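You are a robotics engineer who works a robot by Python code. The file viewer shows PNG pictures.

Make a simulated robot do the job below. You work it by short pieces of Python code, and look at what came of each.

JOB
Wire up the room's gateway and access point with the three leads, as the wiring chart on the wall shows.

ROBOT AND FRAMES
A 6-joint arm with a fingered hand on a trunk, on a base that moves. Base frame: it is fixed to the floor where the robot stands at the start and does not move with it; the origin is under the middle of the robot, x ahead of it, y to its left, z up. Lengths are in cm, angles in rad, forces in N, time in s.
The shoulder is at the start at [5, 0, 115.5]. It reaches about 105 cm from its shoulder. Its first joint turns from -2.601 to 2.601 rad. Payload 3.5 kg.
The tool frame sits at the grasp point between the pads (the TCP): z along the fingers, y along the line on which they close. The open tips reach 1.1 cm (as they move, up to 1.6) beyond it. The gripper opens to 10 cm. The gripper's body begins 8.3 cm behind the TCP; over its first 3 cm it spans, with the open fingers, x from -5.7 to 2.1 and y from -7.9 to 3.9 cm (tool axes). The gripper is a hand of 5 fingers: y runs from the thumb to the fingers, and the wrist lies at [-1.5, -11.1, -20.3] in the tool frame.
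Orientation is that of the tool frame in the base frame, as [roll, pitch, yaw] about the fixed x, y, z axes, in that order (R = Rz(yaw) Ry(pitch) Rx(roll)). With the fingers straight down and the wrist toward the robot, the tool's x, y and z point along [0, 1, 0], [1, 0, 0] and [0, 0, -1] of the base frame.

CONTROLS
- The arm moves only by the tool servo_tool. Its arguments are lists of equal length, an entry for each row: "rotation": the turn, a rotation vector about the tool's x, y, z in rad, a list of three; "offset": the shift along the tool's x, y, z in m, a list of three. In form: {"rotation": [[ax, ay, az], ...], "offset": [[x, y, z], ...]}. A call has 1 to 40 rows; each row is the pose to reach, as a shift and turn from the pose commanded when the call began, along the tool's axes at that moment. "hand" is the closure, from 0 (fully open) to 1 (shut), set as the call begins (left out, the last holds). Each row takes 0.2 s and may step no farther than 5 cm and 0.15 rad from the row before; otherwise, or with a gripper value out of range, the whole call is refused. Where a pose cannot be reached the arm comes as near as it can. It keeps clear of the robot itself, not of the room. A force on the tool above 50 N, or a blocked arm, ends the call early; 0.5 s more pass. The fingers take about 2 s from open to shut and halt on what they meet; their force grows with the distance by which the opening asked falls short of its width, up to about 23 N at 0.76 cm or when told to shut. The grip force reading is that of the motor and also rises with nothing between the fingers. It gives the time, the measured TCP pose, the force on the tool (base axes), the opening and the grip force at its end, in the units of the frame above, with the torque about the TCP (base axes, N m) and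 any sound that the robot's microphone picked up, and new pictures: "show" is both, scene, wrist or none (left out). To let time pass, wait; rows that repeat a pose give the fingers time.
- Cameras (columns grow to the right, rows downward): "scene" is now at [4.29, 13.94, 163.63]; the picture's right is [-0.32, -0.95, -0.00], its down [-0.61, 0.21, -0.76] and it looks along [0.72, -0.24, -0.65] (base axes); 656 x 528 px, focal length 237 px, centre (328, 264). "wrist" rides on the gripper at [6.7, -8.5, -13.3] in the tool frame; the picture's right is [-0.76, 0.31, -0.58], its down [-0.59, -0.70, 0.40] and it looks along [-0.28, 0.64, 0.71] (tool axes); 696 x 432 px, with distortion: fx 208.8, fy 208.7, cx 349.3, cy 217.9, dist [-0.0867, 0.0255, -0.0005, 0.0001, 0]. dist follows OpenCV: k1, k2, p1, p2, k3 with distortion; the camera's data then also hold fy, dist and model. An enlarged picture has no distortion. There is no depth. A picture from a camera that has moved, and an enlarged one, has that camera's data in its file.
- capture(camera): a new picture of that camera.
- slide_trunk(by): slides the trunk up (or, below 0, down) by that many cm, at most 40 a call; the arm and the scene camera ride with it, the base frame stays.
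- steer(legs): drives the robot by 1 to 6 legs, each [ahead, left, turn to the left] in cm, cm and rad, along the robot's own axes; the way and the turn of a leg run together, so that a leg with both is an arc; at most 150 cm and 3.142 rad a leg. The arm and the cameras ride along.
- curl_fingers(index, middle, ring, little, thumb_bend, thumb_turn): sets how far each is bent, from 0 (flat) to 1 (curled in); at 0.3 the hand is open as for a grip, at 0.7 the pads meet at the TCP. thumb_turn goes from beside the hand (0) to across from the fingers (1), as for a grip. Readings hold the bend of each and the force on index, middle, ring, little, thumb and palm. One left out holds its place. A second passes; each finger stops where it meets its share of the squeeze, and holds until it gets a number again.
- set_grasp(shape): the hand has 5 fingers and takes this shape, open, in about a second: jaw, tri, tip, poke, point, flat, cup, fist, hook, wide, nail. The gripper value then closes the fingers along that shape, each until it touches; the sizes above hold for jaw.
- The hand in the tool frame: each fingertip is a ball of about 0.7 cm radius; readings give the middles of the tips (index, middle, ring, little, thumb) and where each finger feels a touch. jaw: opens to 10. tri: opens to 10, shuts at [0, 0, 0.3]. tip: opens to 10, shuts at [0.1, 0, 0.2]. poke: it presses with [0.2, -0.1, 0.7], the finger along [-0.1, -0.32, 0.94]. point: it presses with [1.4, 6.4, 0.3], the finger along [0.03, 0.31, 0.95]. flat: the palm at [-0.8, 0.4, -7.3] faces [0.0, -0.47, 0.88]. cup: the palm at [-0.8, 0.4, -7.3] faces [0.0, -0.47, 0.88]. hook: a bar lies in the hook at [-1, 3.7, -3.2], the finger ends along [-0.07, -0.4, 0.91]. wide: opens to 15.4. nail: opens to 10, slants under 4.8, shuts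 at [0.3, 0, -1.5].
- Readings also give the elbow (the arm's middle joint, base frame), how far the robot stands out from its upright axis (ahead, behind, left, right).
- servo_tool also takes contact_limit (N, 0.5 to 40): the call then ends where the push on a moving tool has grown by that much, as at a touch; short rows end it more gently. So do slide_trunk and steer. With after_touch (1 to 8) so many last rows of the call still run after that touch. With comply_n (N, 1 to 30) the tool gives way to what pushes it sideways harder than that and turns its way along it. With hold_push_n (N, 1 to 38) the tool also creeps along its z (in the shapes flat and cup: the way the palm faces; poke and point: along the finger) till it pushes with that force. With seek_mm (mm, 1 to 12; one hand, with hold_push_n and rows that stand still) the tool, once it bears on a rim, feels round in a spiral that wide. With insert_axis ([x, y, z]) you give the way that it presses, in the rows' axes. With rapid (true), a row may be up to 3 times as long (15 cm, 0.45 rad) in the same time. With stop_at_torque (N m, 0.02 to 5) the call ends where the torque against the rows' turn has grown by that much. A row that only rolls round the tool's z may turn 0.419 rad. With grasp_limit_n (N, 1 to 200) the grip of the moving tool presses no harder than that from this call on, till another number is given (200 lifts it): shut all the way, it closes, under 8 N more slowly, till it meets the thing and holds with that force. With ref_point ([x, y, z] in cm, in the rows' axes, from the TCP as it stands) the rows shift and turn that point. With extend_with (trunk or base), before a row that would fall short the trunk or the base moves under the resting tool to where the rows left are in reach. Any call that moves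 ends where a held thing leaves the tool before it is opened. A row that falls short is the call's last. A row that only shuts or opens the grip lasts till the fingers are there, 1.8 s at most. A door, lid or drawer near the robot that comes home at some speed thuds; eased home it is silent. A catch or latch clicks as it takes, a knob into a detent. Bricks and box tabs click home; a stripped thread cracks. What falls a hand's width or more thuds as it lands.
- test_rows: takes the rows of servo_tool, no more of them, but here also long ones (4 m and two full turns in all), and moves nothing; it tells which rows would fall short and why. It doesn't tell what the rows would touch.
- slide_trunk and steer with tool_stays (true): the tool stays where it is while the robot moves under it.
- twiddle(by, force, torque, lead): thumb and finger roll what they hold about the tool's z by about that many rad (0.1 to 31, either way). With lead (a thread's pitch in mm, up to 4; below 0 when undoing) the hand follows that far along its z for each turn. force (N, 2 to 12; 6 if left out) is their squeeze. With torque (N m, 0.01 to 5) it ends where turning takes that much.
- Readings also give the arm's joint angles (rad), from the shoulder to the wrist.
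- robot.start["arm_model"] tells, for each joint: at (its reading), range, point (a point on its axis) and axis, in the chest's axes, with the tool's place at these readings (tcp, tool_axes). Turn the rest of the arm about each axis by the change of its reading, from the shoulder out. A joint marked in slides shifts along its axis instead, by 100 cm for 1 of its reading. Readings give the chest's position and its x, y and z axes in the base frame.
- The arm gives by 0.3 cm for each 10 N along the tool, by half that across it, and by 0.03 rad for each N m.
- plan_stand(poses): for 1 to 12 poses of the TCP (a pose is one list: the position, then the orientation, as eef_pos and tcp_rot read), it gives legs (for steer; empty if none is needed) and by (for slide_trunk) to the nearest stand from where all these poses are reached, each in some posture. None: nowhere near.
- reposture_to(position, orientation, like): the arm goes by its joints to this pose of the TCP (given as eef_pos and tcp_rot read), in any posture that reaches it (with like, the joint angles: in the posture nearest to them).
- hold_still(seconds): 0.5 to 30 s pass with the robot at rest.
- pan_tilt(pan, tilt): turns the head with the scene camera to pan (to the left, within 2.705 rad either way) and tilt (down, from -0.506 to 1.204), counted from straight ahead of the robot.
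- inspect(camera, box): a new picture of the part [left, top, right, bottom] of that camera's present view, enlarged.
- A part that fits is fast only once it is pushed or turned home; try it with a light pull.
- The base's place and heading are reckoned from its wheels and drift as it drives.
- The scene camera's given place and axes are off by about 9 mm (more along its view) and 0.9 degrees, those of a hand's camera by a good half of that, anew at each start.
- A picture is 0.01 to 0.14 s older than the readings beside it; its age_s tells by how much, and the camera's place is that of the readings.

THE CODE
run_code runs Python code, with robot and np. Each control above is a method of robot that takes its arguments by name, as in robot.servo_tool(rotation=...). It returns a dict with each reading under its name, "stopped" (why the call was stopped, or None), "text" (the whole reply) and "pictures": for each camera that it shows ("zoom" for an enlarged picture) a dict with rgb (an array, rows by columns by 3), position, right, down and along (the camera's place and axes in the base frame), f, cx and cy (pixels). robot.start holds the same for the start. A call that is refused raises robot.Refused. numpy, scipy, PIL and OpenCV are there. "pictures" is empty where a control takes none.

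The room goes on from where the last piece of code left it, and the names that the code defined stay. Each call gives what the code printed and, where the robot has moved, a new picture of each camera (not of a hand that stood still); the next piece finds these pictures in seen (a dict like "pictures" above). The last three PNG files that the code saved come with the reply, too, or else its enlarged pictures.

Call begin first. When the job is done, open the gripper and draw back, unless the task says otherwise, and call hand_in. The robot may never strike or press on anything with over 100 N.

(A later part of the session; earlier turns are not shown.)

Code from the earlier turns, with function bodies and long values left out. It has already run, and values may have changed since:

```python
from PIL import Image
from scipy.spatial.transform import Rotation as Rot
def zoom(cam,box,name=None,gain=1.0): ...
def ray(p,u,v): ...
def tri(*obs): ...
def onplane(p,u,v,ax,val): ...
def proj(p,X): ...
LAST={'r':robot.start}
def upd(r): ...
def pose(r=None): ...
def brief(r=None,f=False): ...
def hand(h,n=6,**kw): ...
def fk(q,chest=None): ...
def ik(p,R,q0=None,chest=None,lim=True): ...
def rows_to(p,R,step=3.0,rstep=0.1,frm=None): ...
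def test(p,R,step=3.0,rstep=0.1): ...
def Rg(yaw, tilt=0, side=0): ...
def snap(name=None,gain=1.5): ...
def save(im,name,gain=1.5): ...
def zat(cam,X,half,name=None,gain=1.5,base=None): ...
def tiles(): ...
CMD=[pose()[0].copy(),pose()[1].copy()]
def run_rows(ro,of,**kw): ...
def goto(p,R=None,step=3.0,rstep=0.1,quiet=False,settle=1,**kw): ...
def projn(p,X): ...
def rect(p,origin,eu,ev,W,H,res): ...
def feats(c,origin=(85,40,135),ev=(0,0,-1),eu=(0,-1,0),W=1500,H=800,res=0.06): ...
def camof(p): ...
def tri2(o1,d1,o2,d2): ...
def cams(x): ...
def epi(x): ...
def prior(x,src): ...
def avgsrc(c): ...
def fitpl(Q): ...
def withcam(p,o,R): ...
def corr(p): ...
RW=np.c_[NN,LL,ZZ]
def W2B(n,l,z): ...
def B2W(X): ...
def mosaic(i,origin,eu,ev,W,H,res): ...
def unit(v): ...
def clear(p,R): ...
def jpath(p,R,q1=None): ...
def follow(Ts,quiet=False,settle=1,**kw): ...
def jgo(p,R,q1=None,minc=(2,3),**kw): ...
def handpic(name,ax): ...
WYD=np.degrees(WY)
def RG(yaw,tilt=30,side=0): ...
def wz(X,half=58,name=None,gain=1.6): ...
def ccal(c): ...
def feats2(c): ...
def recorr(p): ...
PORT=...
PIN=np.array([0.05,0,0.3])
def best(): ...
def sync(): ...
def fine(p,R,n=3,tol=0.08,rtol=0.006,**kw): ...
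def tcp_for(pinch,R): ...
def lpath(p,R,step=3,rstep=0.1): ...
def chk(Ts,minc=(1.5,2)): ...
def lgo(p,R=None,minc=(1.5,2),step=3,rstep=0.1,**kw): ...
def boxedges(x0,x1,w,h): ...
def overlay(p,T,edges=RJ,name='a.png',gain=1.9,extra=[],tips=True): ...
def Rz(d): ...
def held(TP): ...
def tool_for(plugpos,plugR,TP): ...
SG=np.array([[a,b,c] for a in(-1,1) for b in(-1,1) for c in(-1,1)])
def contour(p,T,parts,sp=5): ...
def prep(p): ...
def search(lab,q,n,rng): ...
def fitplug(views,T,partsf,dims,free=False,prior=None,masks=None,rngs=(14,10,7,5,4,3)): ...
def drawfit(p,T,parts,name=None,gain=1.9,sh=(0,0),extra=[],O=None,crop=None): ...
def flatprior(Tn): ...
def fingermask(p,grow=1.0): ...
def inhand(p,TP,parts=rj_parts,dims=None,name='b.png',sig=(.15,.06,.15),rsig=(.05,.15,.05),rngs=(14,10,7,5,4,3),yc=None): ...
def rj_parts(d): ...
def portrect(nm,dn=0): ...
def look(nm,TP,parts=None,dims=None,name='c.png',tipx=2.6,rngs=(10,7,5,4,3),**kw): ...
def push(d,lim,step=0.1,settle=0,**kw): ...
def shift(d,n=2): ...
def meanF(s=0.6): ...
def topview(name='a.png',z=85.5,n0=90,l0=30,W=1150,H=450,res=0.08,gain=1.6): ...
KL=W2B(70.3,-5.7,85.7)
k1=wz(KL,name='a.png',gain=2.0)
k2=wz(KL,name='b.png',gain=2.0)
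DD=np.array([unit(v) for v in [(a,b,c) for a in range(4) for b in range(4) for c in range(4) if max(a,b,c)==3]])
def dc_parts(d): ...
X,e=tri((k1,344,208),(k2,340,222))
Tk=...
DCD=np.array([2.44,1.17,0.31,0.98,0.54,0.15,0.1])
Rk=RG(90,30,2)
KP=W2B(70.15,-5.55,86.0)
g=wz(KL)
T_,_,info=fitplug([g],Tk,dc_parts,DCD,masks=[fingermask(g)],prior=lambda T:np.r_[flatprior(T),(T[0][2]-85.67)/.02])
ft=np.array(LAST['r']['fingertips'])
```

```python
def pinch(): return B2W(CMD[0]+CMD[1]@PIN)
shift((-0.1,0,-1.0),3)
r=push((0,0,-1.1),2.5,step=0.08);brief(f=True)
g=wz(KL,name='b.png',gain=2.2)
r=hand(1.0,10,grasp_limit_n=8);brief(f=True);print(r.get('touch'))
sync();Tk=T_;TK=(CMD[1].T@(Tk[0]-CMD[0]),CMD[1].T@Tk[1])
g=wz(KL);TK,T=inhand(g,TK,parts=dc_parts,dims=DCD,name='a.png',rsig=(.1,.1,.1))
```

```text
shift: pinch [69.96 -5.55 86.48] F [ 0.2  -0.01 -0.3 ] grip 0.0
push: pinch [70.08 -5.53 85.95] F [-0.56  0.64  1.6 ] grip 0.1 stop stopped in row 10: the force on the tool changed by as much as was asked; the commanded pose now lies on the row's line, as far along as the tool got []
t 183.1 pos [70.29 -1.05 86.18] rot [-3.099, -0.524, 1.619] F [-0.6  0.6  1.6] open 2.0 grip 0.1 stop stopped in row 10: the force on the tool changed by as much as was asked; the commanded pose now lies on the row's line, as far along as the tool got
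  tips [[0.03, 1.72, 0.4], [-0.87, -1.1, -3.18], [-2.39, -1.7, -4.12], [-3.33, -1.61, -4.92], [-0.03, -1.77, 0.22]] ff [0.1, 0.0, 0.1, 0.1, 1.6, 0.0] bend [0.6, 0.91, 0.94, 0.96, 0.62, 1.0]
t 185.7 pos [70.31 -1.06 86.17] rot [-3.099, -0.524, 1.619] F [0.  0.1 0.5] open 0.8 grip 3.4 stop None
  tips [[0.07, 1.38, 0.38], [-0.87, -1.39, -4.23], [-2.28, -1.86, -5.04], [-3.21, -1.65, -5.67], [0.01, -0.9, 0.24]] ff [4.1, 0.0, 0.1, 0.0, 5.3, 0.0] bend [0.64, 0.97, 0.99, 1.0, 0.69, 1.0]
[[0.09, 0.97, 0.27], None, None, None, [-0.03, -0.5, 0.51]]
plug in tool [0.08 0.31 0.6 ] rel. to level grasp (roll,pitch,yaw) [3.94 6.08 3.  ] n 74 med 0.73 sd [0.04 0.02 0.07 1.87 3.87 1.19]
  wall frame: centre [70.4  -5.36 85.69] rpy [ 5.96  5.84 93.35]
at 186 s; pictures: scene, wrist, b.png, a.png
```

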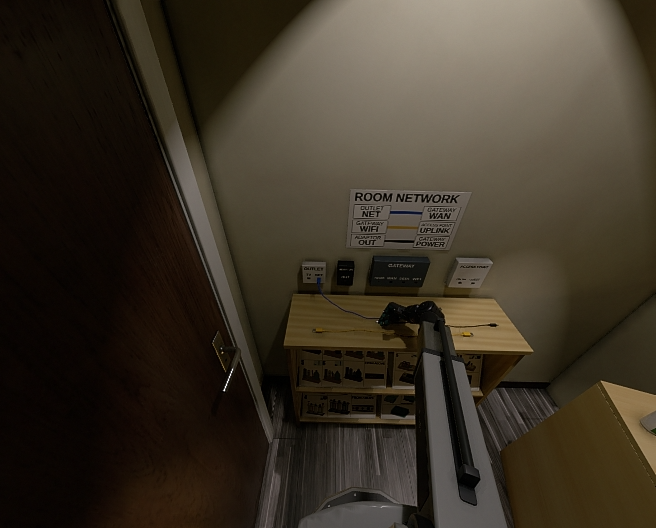

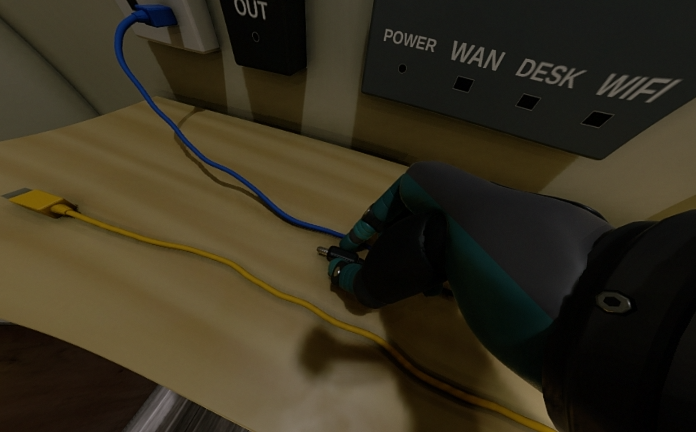

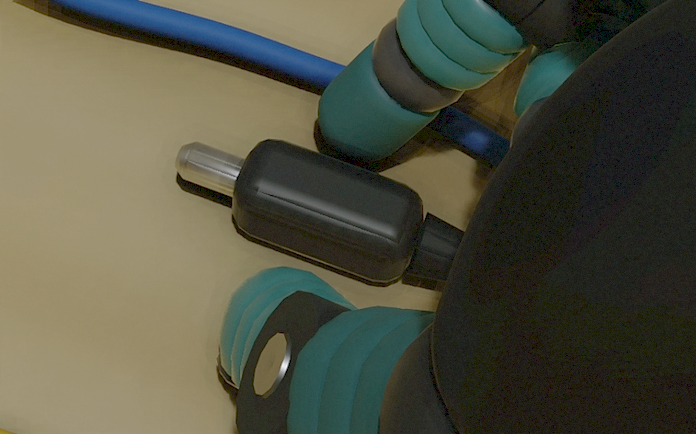

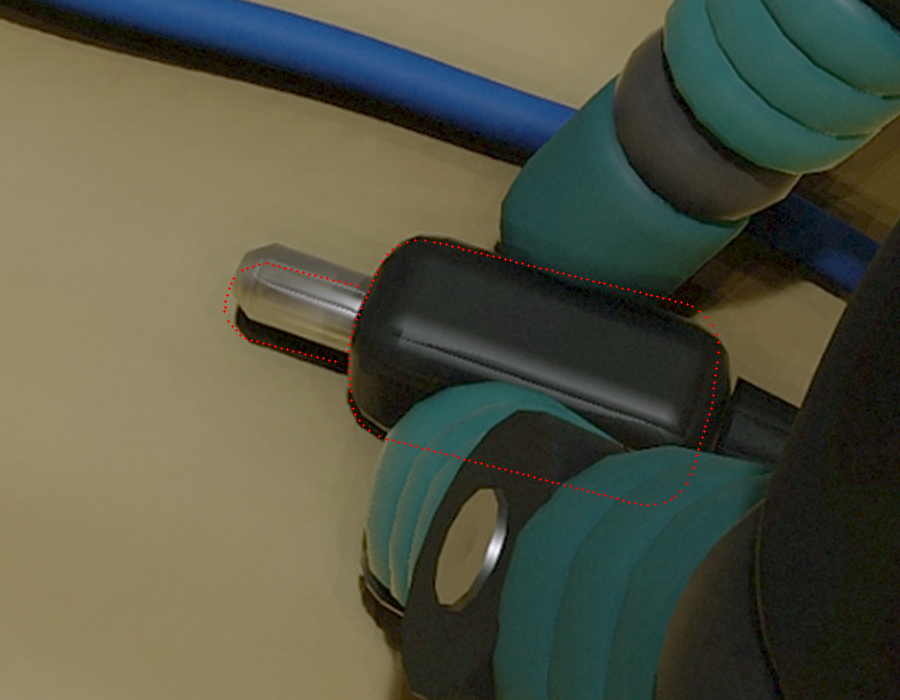

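```python
TK=(np.array([0.1,0.25,0.62]),Rk.T@Rz(90+WYD))
r=hand(1.0,8,grasp_limit_n=28);brief(f=True)
sync();goto(CMD[0]+W2B(0,0,2),step=0.5);brief(f=True)
g=wz(held(TK)[0]);TK,T=inhand(g,TK,parts=dc_parts,dims=DCD,name='a.png',rsig=(.1,.1,.1))
```

```text
t 187.3 pos [70.29 -1.07 86.17] rot [-3.099, -0.524, 1.619] F [ 0.4 -0.2  1.5] open 0.64 grip 11.0 stop None
  tips [[0.14, 1.28, 0.32], [-0.78, -1.52, -4.96], [-2.29, -1.89, -5.45], [-3.2, -1.74, -6.13], [0.01, -0.9, 0.24]] ff [10.3, 0.1, 0.1, 0.0, 11.7, 0.1] bend [0.65, 1.0, 1.0, 1.0, 0.69, 1.0]
t 188.9 pos [70.16 -0.92 88.19] rot [-3.099, -0.524, 1.619] F [ 0.3 -0.7  0.1] open 0.01 grip 14.6 stop stopped in row 5: the held thing left the tool; the commanded pose is now the measured one
   err [-0.16  0.05  0.01] [-0.002, 0.001, -0.001] q [0.234, 1.393, 0.0, 0.099, 0.728, -0.988, -0.401]
t 188.9 pos [70.16 -0.92 88.19] rot [-3.099, -0.524, 1.619] F [ 0.3 -0.7  0.1] open 0.01 grip 14.6 stop stopped in row 5: the held thing left the tool; the commanded pose is now the measured one
  tips [[0.41, 0.71, 0.21], [-0.85, -1.51, -4.81], [-2.27, -1.9, -5.47], [-3.18, -1.73, -6.21], [-0.02, -0.19, 0.19]] ff [0.1, 0.0, 0.0, 0.1, 0.1, 0.0] bend [0.7, 1.0, 1.0, 1.0, 0.7, 1.0]
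plug in tool [0.1  0.31 0.78] rel. to level grasp (roll,pitch,yaw) [-0.23 -7.33 -7.09] n 24 med 0.63 sd [0.05 0.04 0.1  4.16 4.66 2.83]
  wall frame: centre [70.21 -5.28 87.44] rpy [ 1.79 -7.12 82.75]
at 189 s; pictures: scene, wrist, a.png
```

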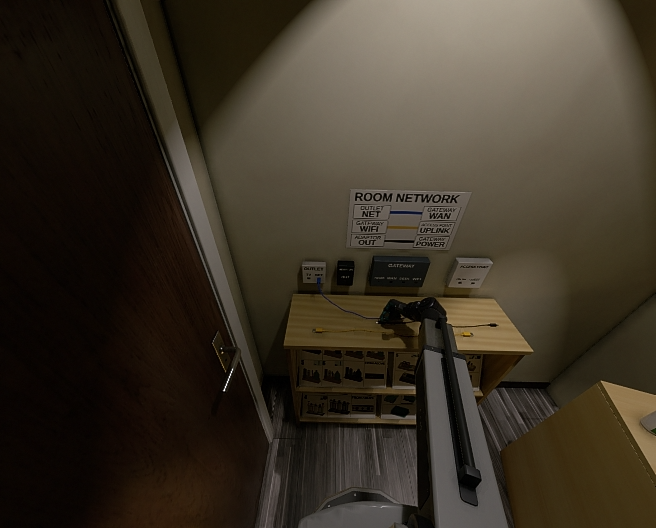

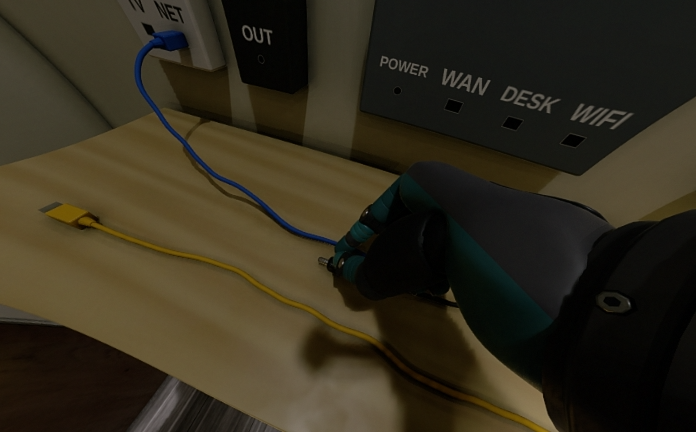

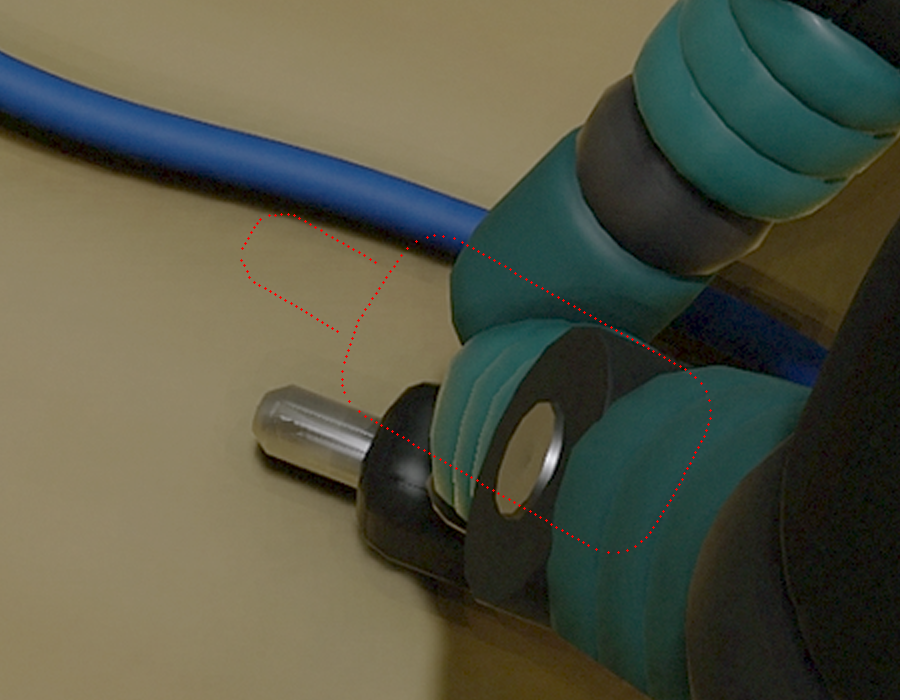

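```python
sync();goto(CMD[0]+W2B(0,-4,3.5),step=1.5)
upd(robot.set_grasp(shape='nail'));r=hand(0.78,8);brief(f=True)
g=wz(KL,half=70,name='a.png',gain=2.2)
z=zat('scene',CMD[0]+[0,0,2],40,'b.png',2.0)
r=upd(robot.curl_fingers(middle=1,ring=1,little=1));brief(f=True)
z=zat('scene',CMD[0]+[0,0,2],40,'c.png',2.0)
```

```text
t 190.3 pos [70.31 -5.03 91.53] rot [-3.099, -0.524, 1.619] F [-0.7  0.1 -0.3] open 0.01 grip 23.6 stop None
   err [-0.12 -0.05 -0.05] [-0.0, 0.002, 0.0] q [0.3, 1.456, 0.0, 0.106, 0.723, -1.079, -0.412]
t 194.5 pos [70.32 -5.03 91.53] rot [-3.099, -0.524, 1.619] F [ 0.  -0.1 -0.4] open 2.21 grip 0.0 stop None
  tips [[0.29, 1.96, -1.3], [-0.8, -1.16, -3.23], [-2.29, -1.61, -3.99], [-3.29, -1.63, -4.92], [0.11, -1.9, -1.49]] ff [0.0, 0.0, 0.0, 0.1, 0.0, 0.0] bend [0.72, 0.91, 0.93, 0.96, 0.48, 1.0]
t 195.4 pos [70.32 -5.03 91.53] rot [-3.099, -0.524, 1.619] F [0.1 0.  0.4] open 2.26 grip 0.1 stop None
  tips [[0.29, 1.96, -1.3], [-0.89, -1.97, -4.5], [-2.27, -2.17, -4.87], [-3.3, -1.93, -5.56], [0.11, -1.9, -1.49]] ff [0.1, 0.0, 0.1, 0.0, 0.1, 0.0] bend [0.72, 1.0, 0.99, 1.0, 0.48, 1.0]
at 195 s; pictures: scene, wrist, a.png, b.png, c.png
```

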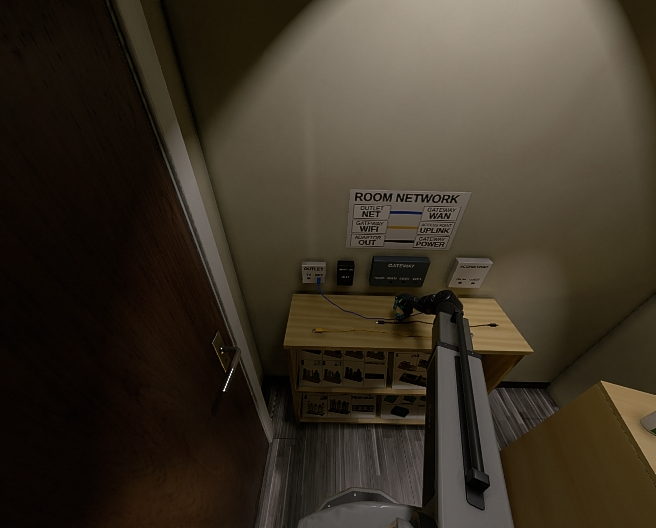

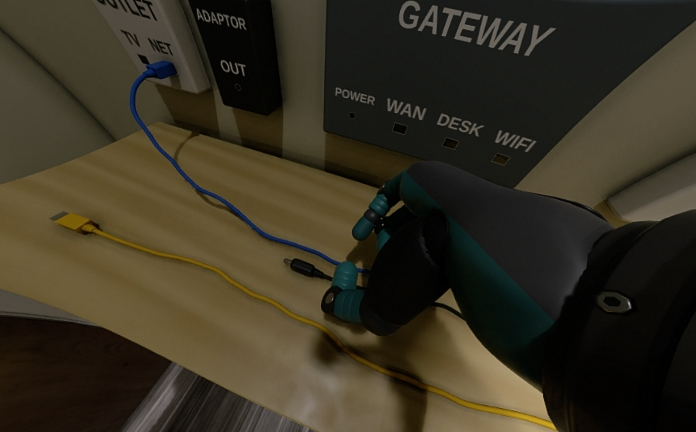

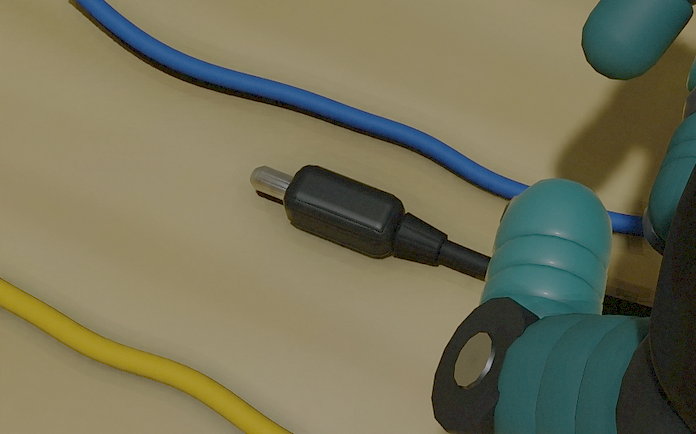

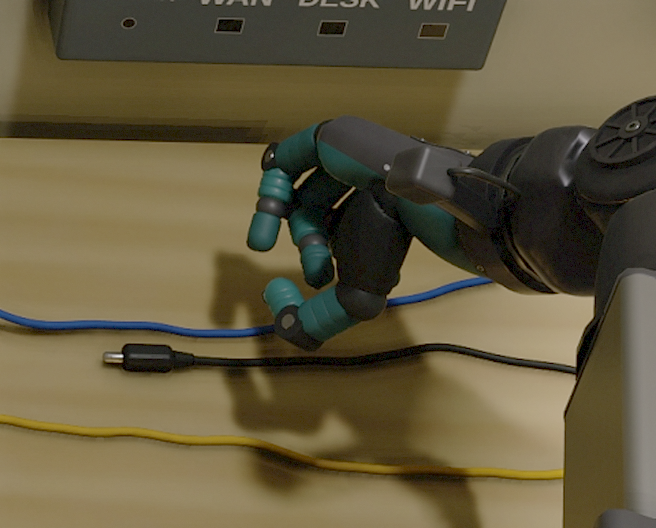

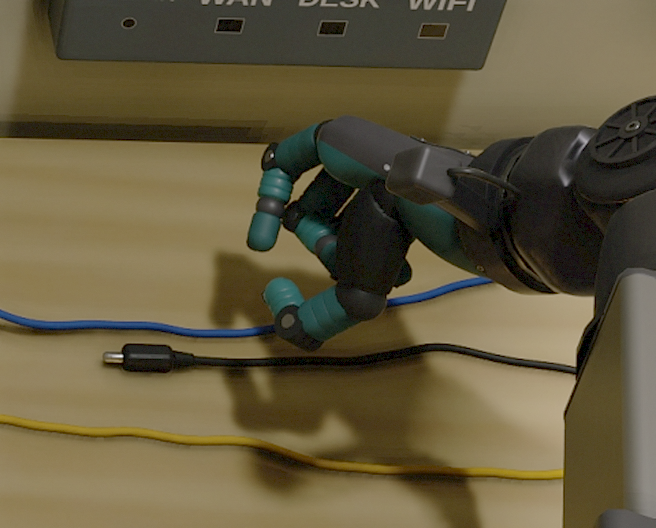

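```python
def tablefit(g,T0,parts,dims,zc,rngs=(12,8,5,4,3),mask=True):
    T_,_,info=fitplug([g],T0,parts,dims,masks=[fingermask(g) if mask else None],prior=lambda T:np.r_[flatprior(T),(T[0][2]-zc)/.02],rngs=rngs)
    print('plug',B2W(T_[0]),np.degrees(Rot.from_matrix(RW.T@T_[1]).as_euler('xyz')),'med',round(info['med'],2));return T_
upd(robot.set_grasp(shape='tip'));r=hand(0.8,8);brief(f=True)
g=wz(KL);Tk=tablefit(g,Tk,dc_parts,DCD,85.65,rngs=(16,12,8,5,4,3));drawfit(g,Tk,dc_parts(DCD),'a.png',crop=(900,700),gain=2.2)
Rk=RG(90,30,-1.5);KP=W2B(B2W(Tk[0])[0]-0.12,B2W(Tk[0])[1]-0.1,86.0)
sync();goto(tcp_for(KP+[0,0,2],Rk),Rk,step=1.5)
fine(tcp_for(KP+[0,0,1.2],Rk),Rk,contact_limit=3)
r=push((0,0,-1.6),6,step=0.1);brief(f=True);print(meanF(),r.get('touch'))
g=wz(KL,name='b.png',gain=2.2)
```

```text
t 199.7 pos [70.32 -5.03 91.53] rot [-3.099, -0.524, 1.619] F [1.  0.2 0.6] open 1.88 grip 0.1 stop None
  tips [[0.09, 1.7, 0.34], [-0.93, -1.22, -3.22], [-2.35, -1.62, -4.13], [-3.28, -1.56, -4.9], [0.03, -1.75, 0.3]] ff [0.1, 0.0, 0.0, 0.0, 0.0, 0.0] bend [0.6, 0.91, 0.94, 0.96, 0.63, 1.0]
plug [70.2  -5.43 85.65] [ 0.02  0.01 89.26] med 0.57
t 200.9 pos [70.19 -1.06 88.31] rot [3.111, -0.524, 1.657] F [-0.3 -0.2  0.2] open 1.88 grip 0.1 stop None
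   err [-0.11 -0.1   0.08] [0.001, -0.0, 0.003] q [0.239, 1.384, 0.0, 0.093, 0.78, -0.948, -0.466]
fine err(wall) [-0.01  0.02 -0.05] [0.002, -0.001, 0.003] F [ 0.59 -0.24  1.2 ]
push: pinch [70.07 -5.39 86.08] F [-0.51 -0.17  1.1 ] grip 0.2 stop stopped in row 14: the force on the tool changed by as much as was asked; the commanded pose now lies on the row's line, as far along as the tool got []
t 206.7 pos [70.22 -0.81 86.25] rot [3.11, -0.526, 1.658] F [-0.5 -0.2  1.1] open 1.93 grip 0.2 stop stopped in row 14: the force on the tool changed by as much as was asked; the commanded pose now lies on the row's line, as far along as the tool got
  tips [[0.09, 1.7, 0.34], [-0.93, -1.22, -3.22], [-2.35, -1.62, -4.13], [-3.28, -1.56, -4.9], [0.03, -1.75, 0.3]] ff [0.0, 0.1, 0.0, 0.0, 1.3, 0.0] bend [0.6, 0.91, 0.94, 0.96, 0.62, 1.0]
[-0.36  0.26  1.25] [None, None, None, None, [-0.54, -1.89, 1.22]]
at 207 s; pictures: scene, wrist, a.png, b.png
```

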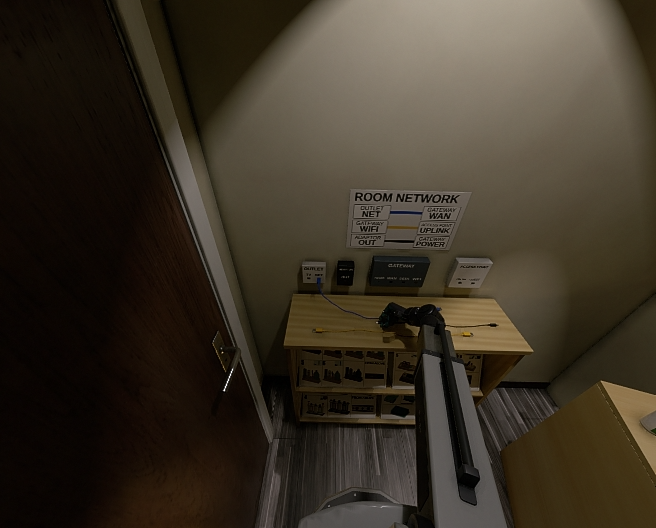

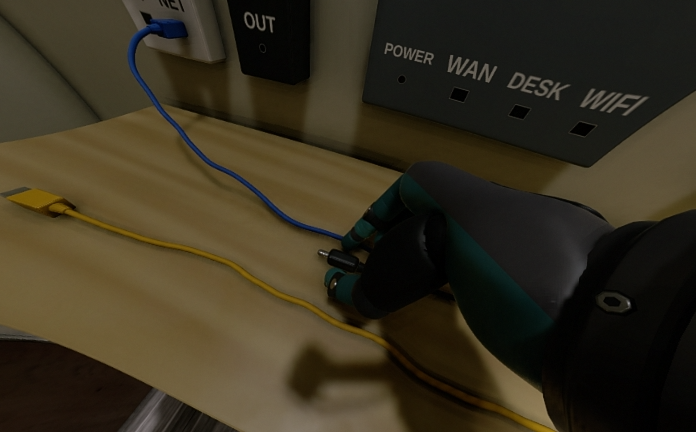

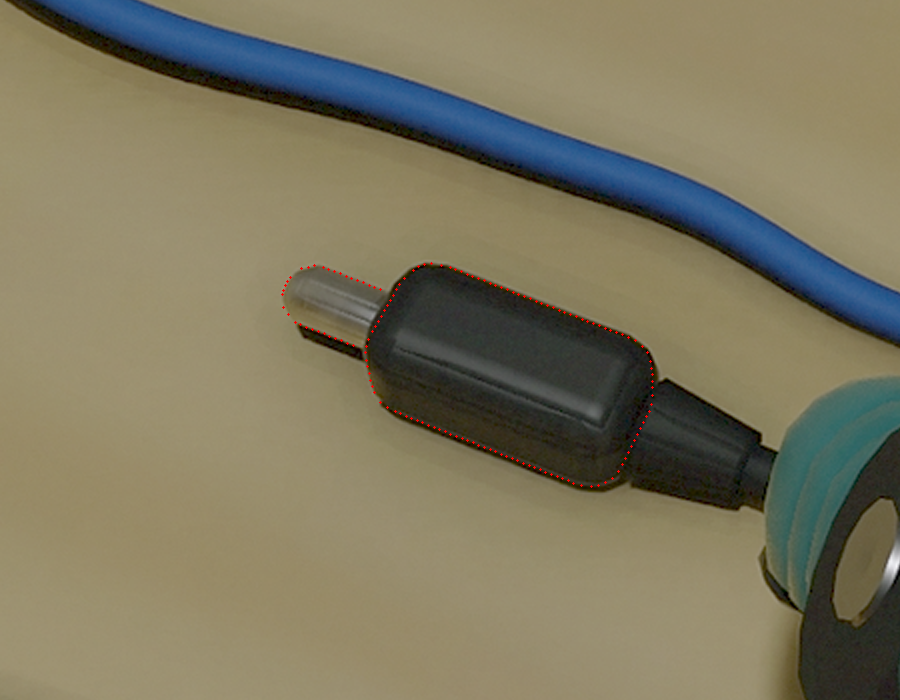

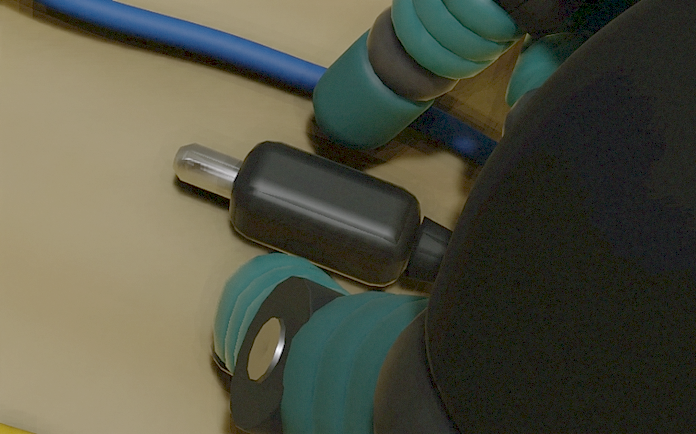

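```python
r=hand(1.0,10,grasp_limit_n=7);brief(f=True);print(r.get('touch'))
g0=wz(KL,name='a.png',gain=2.2)
sync();r=goto(CMD[0]+W2B(0,0,1.0),step=0.25);brief(f=True);print(r.get('touch'))
g1=wz(KL+[0,0,1],name='b.png',gain=2.2)
r=upd(robot.hold_still(seconds=6));brief(f=True);print(r.get('touch'))
g2=wz(KL+[0,0,1],name='c.png',gain=2.2)
```

```text
t 210.0 pos [70.24 -0.82 86.21] rot [3.108, -0.523, 1.659] F [-0.3 -0.1 -0.2] open 1.68 grip 3.1 stop None
  tips [[0.09, 1.57, 0.29], [-0.8, -1.4, -4.0], [-2.32, -1.92, -4.88], [-3.17, -1.69, -5.71], [0.0, -0.87, 0.34]] ff [2.2, 0.0, 0.0, 0.0, 2.2, 0.0] bend [0.65, 0.96, 0.98, 1.0, 0.68, 1.0]
[[0.12, 0.85, 0.37], None, None, None, [0.05, -0.31, 0.32]]
t 211.3 pos [70.27 -0.79 87.27] rot [3.109, -0.523, 1.66] F [0.7 0.2 0. ] open 1.68 grip 2.7 stop None
   err [-0.03  0.03 -0.01] [-0.001, 0.001, 0.002] q [0.237, 1.363, 0.0, 0.094, 0.789, -0.929, -0.482]
t 211.3 pos [70.27 -0.79 87.27] rot [3.109, -0.523, 1.66] F [0.7 0.2 0. ] open 1.68 grip 2.7 stop None
  tips [[0.09, 1.57, 0.29], [-0.8, -1.4, -4.0], [-2.32, -1.92, -4.88], [-3.17, -1.69, -5.71], [-0.07, -0.91, 0.23]] ff [2.1, 0.1, 0.1, 0.0, 2.2, 0.0] bend [0.65, 0.96, 0.98, 1.0, 0.68, 1.0]
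[[0.12, 0.91, 0.3], None, None, None, [-0.05, -0.32, 0.28]]
t 217.3 pos [70.28 -0.78 87.27] rot [3.109, -0.523, 1.66] F [-0.6  0.1  0.4] open 1.54 grip 3.0 stop None
  tips [[0.09, 1.57, 0.29], [-0.8, -1.4, -4.0], [-2.32, -1.92, -4.88], [-3.17, -1.69, -5.71], [0.14, -0.92, 0.31]] ff [2.4, 0.1, 0.0, 0.0, 2.4, 0.1] bend [0.65, 0.96, 0.98, 1.0, 0.69, 1.0]
[[0.1, 1.04, 0.27], None, None, None, [0.11, -0.29, 0.33]]
at 217 s; pictures: scene, wrist, a.png, b.png, c.png
```

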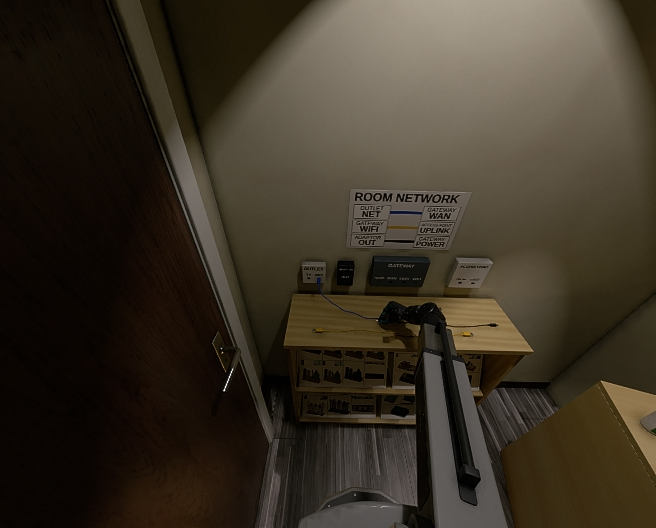

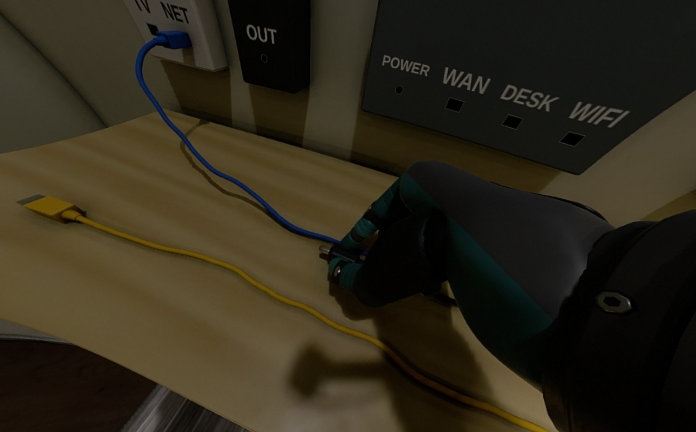

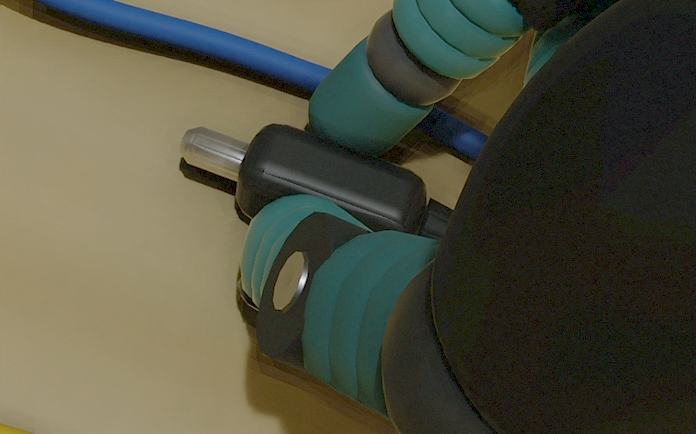

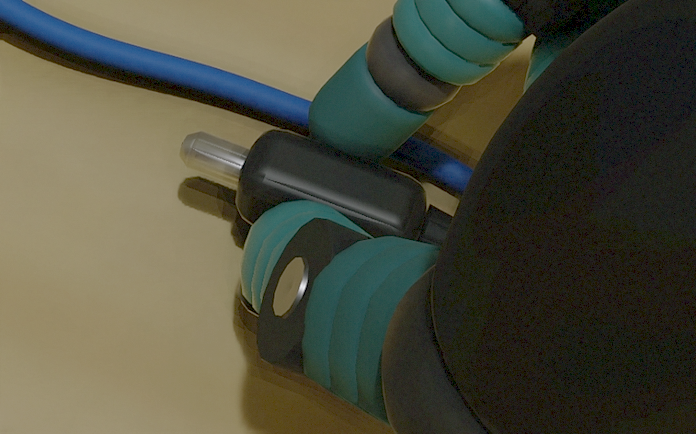

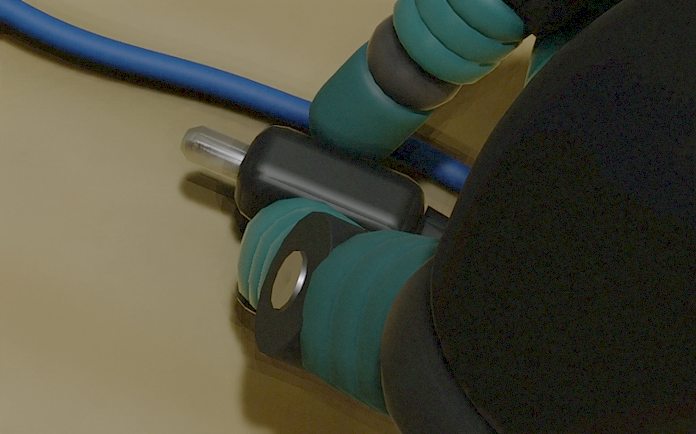

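```python
r=hand(1.0,8,grasp_limit_n=11);brief(f=True);print(r.get('touch'))
g1=wz(KL+[0,0,1],name='a.png',gain=2.2)
sync();r=goto(CMD[0]+W2B(0,0,1.0),step=0.25)
r=upd(robot.hold_still(seconds=5));brief(f=True);print(r.get('touch'))
TK=(np.array([0.1,0.3,0.72]),Rk.T@Rz(90+WYD))
g=wz(held(TK)[0]);TK,T=inhand(g,TK,parts=dc_parts,dims=DCD,name='b.png',rsig=(.1,.1,.1))
```

```text
t 219.1 pos [70.28 -0.78 87.27] rot [3.109, -0.523, 1.66] F [-0.9  0.7 -0.2] open 0.83 grip 4.8 stop None
  tips [[0.13, 1.39, 0.31], [-0.77, -1.53, -4.57], [-2.36, -1.86, -5.27], [-3.18, -1.75, -6.04], [0.14, -0.92, 0.31]] ff [4.5, 0.0, 0.0, 0.1, 4.5, 0.1] bend [0.64, 1.0, 1.0, 1.0, 0.69, 1.0]
[[0.07, 0.88, 0.31], None, None, None, [0.03, -0.3, 0.31]]
t 220.7 pos [70.27 -0.93 88.26] rot [3.109, -0.523, 1.66] F [-0.1 -0.1 -0.8] open 0.83 grip 5.1 stop None
   err [-0.02 -0.08  0.01] [-0.0, -0.001, 0.0] q [0.237, 1.381, 0.0, 0.093, 0.782, -0.942, -0.468]
t 225.8 pos [70.27 -0.93 88.25] rot [3.109, -0.523, 1.66] F [ 0.3 -0.2  0.2] open 0.84 grip 5.1 stop None
  tips [[0.13, 1.39, 0.31], [-0.77, -1.53, -4.57], [-2.36, -1.86, -5.27], [-3.18, -1.75, -6.04], [0.14, -0.92, 0.31]] ff [4.7, 0.0, 0.0, 0.0, 4.8, 0.0] bend [0.64, 1.0, 1.0, 1.0, 0.69, 1.0]
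[[0.14, 0.96, 0.33], None, None, None, [0.09, -0.29, 0.27]]
plug in tool [-0.02  0.35  0.63] rel. to level grasp (roll,pitch,yaw) [ 3.45  2.94 -4.  ] n 68 med 0.42 sd [0.05 0.02 0.08 1.31 3.73 0.92]
  wall frame: centre [70.41 -5.39 87.65] rpy [ 1.82  2.78 86.18]
at 226 s; pictures: scene, wrist, a.png, b.png
```

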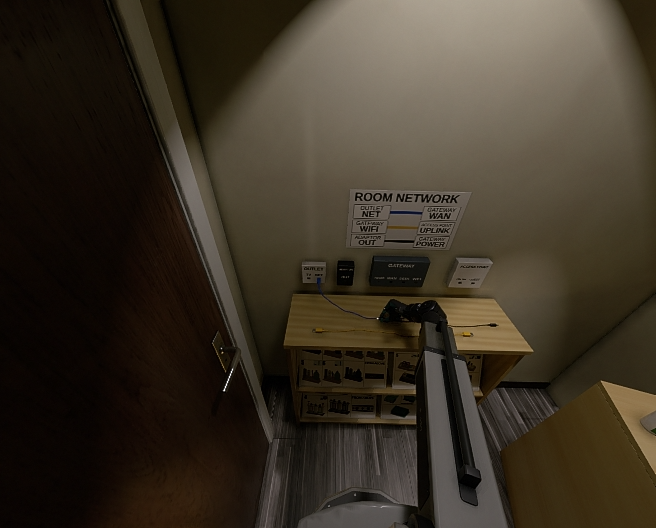

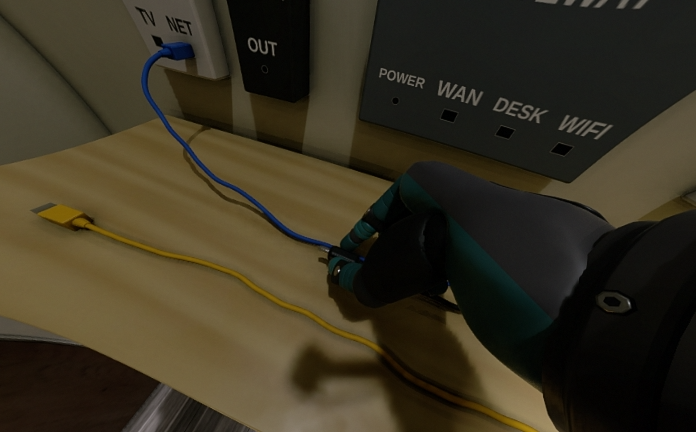

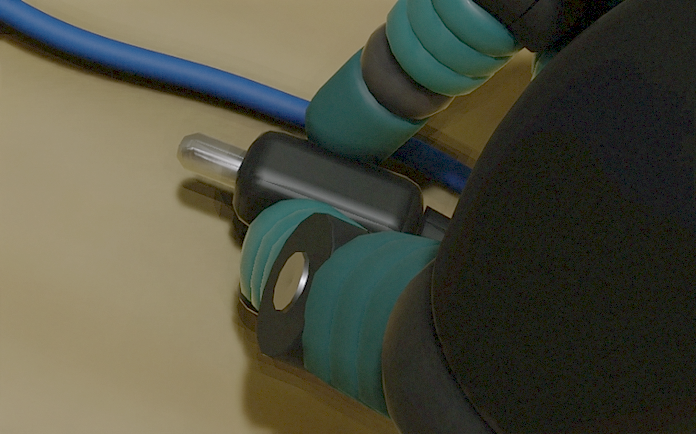

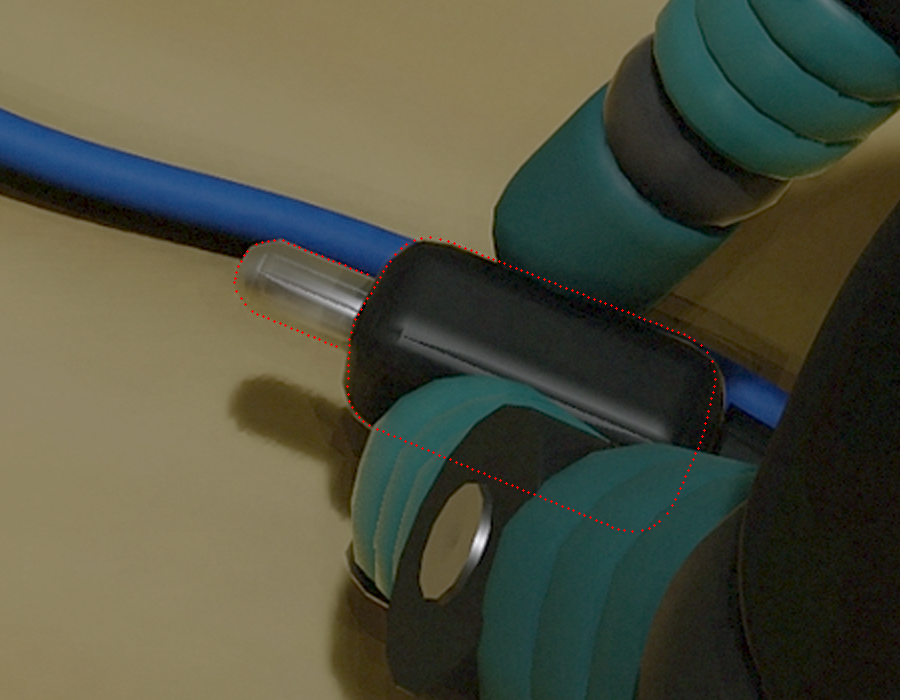

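```python
TK=(np.array([0.05,0.33,0.68]),Rk.T@Rz(87+WYD))
r=lgo(W2B(71,-2,94),RG(80,30),step=1.2,rstep=0.05)
if not r['stopped']:
    p,R=tool_for(W2B(77,9.37,95.96),Rz(WYD),TK)
    r=lgo(p,R,step=1.2,rstep=0.05)
brief(f=True);print(r.get('touch'))
TK1,T,g=look('OUT',TK,dc_parts,DCD,name='a.png',tipx=2.2,rsig=(.06,.06,.1))
z=zat('scene',W2B(74,-15,88),110,'b.png',1.5)
```

```text
clear wall/table [9.05 3.45] ik 0.0 [ 0.14  1.48  0.    0.06  0.58 -0.87 -0.09]
t 227.8 pos [71.1   2.96 94.23] rot [-3.14, -0.528, 1.458] F [-0.3 -0.8  0. ] open 0.85 grip 4.7 stop None
   err [0.13 0.14 0.23] [0.005, 0.001, -0.005] q [0.136, 1.487, 0.0, 0.066, 0.578, -0.867, -0.08]
clear wall/table [6.3  8.55] ik 0.0 [-0.41  1.53  0.    0.15 -0.81 -1.33  2.15]
t 234.4 pos [75.51 14.78 96.5 ] rot [3.107, -0.518, 0.136] F [-0.5  0.7  0.1] open 0.9 grip 5.2 stop None
   err [-0.26 -0.09 -0.02] [-0.004, 0.005, -0.002] q [-0.405, 1.534, 0.0, 0.152, -0.815, -1.339, 2.143]
t 234.4 pos [75.51 14.78 96.5 ] rot [3.107, -0.518, 0.136] F [-0.5  0.7  0.1] open 0.9 grip 5.2 stop None
  tips [[0.13, 1.39, 0.31], [-0.77, -1.53, -4.57], [-2.36, -1.86, -5.27], [-3.18, -1.75, -6.04], [0.04, -0.84, 0.11]] ff [4.6, 0.1, 0.0, 0.0, 4.6, 0.0] bend [0.64, 1.0, 1.0, 1.0, 0.68, 1.0]
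[[0.03, 0.91, 0.26], None, None, None, [0.1, -0.26, 0.33]]
plug in tool [-0.01  0.35  0.68] rel. to level grasp (roll,pitch,yaw) [ 2.54  0.21 -2.7 ] n 72 med 0.1 sd [0.02 0.05 0.07 2.68 1.27 0.84]
  wall frame: centre [76.79  9.3  96.01] rpy [0.81 0.44 0.24]
  nose tip - port [-4.8  -0.06  0.03]
at 235 s; pictures: scene, wrist, a.png, b.png
```

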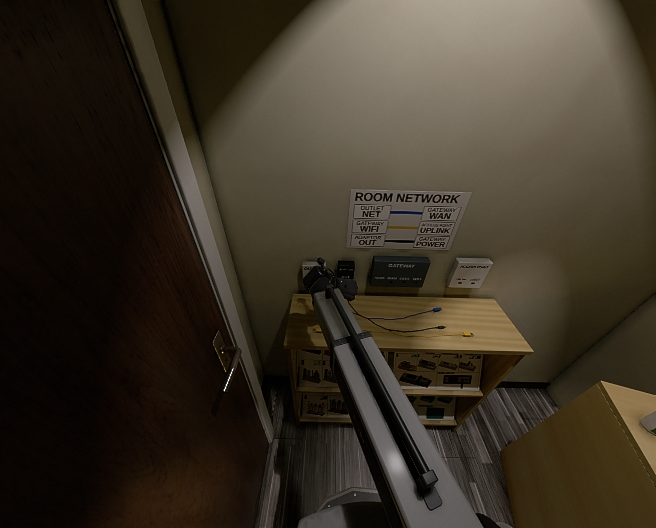

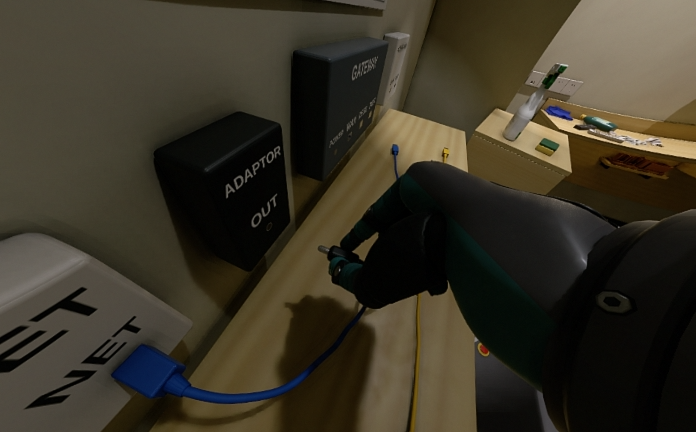

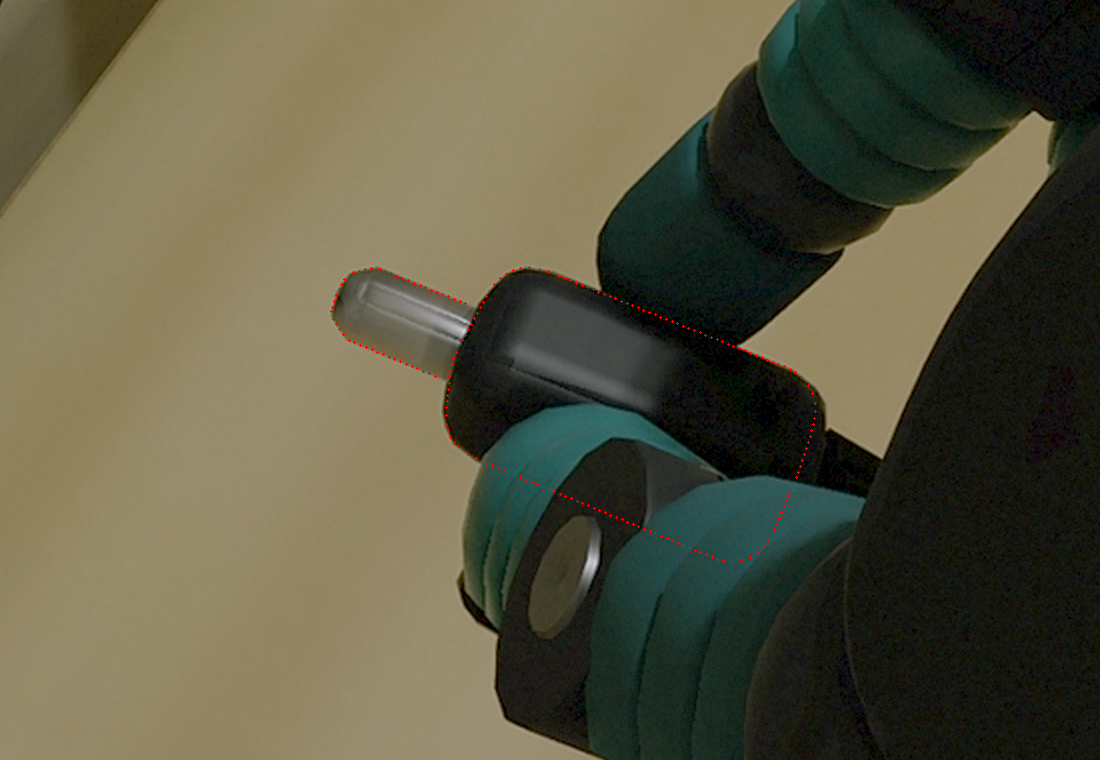

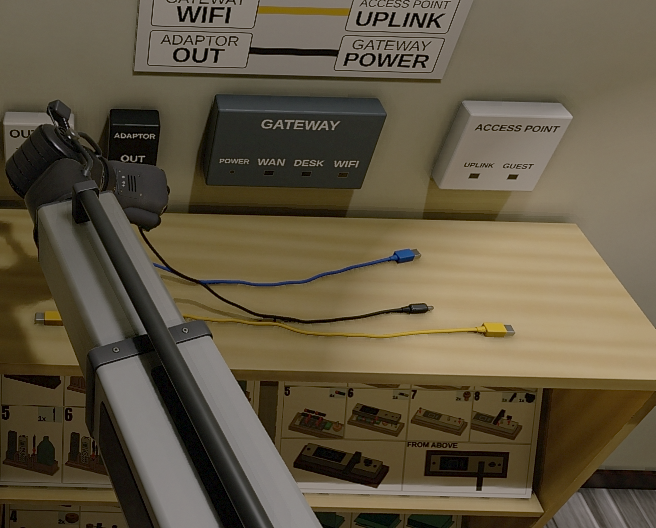

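```python
def approach(nm,TP,gap,tipx,dl=0,dz=0,yaw=0):
    n,l,z=PORT[nm];p,R=tool_for(W2B(n-tipx-gap,l+dl,z+dz),Rz(WYD+yaw),TP)
    sync();r=goto(p,R,step=0.8,rstep=0.04,contact_limit=3,quiet=True,settle=2)
    if r['stopped']: print('STOP',r['stopped']);return
    for i in range(3):
        sync();e=B2W(p-CMD[0])
        if np.abs(e[1:]).max()<0.07 and abs(e[0])<0.15: break
        shift(e*0.8,1)
    print('approach err',B2W(CMD[0]-p))
approach('OUT',TK1,0.6,2.2)
TK2,T,g=look('OUT',TK1,dc_parts,DCD,name='a.png',tipx=2.2,rsig=(.06,.04,.06))
drawfit(g,T,dc_parts(DCD),'a.png',gain=2.6,extra=portrect('OUT')+[(T[0]+T[1]@[2.2,0,0],T[0]+T[1]@[2.2+PORT['OUT'][0]-B2W(T[0]+T[1]@[2.2,0,0])[0],0,0])],crop=(1100,760));
```

```text
shift: pinch [80.87  9.67 96.38] F [ 0.09 -0.21  0.2 ] grip 4.7
shift: pinch [80.69  9.83 96.36] F [ 0.88 -0.26 -0.2 ] grip 4.8
shift: pinch [80.91  9.55 96.16] F [-0.46  0.53 -0.1 ] grip 4.9
approach err [ 0.07 -0.19 -0.14]
plug in tool [0.   0.33 0.66] rel. to level grasp (roll,pitch,yaw) [ 2.75  0.24 -3.89] n 73 med 0.07 sd [0.02 0.05 0.07 2.66 1.22 0.81]
  wall frame: centre [81.05  9.22 95.84] rpy [ 0.59  0.16 -0.93]
  nose tip - port [-0.54 -0.18 -0.13]
at 240 s; pictures: scene, wrist, a.png
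```

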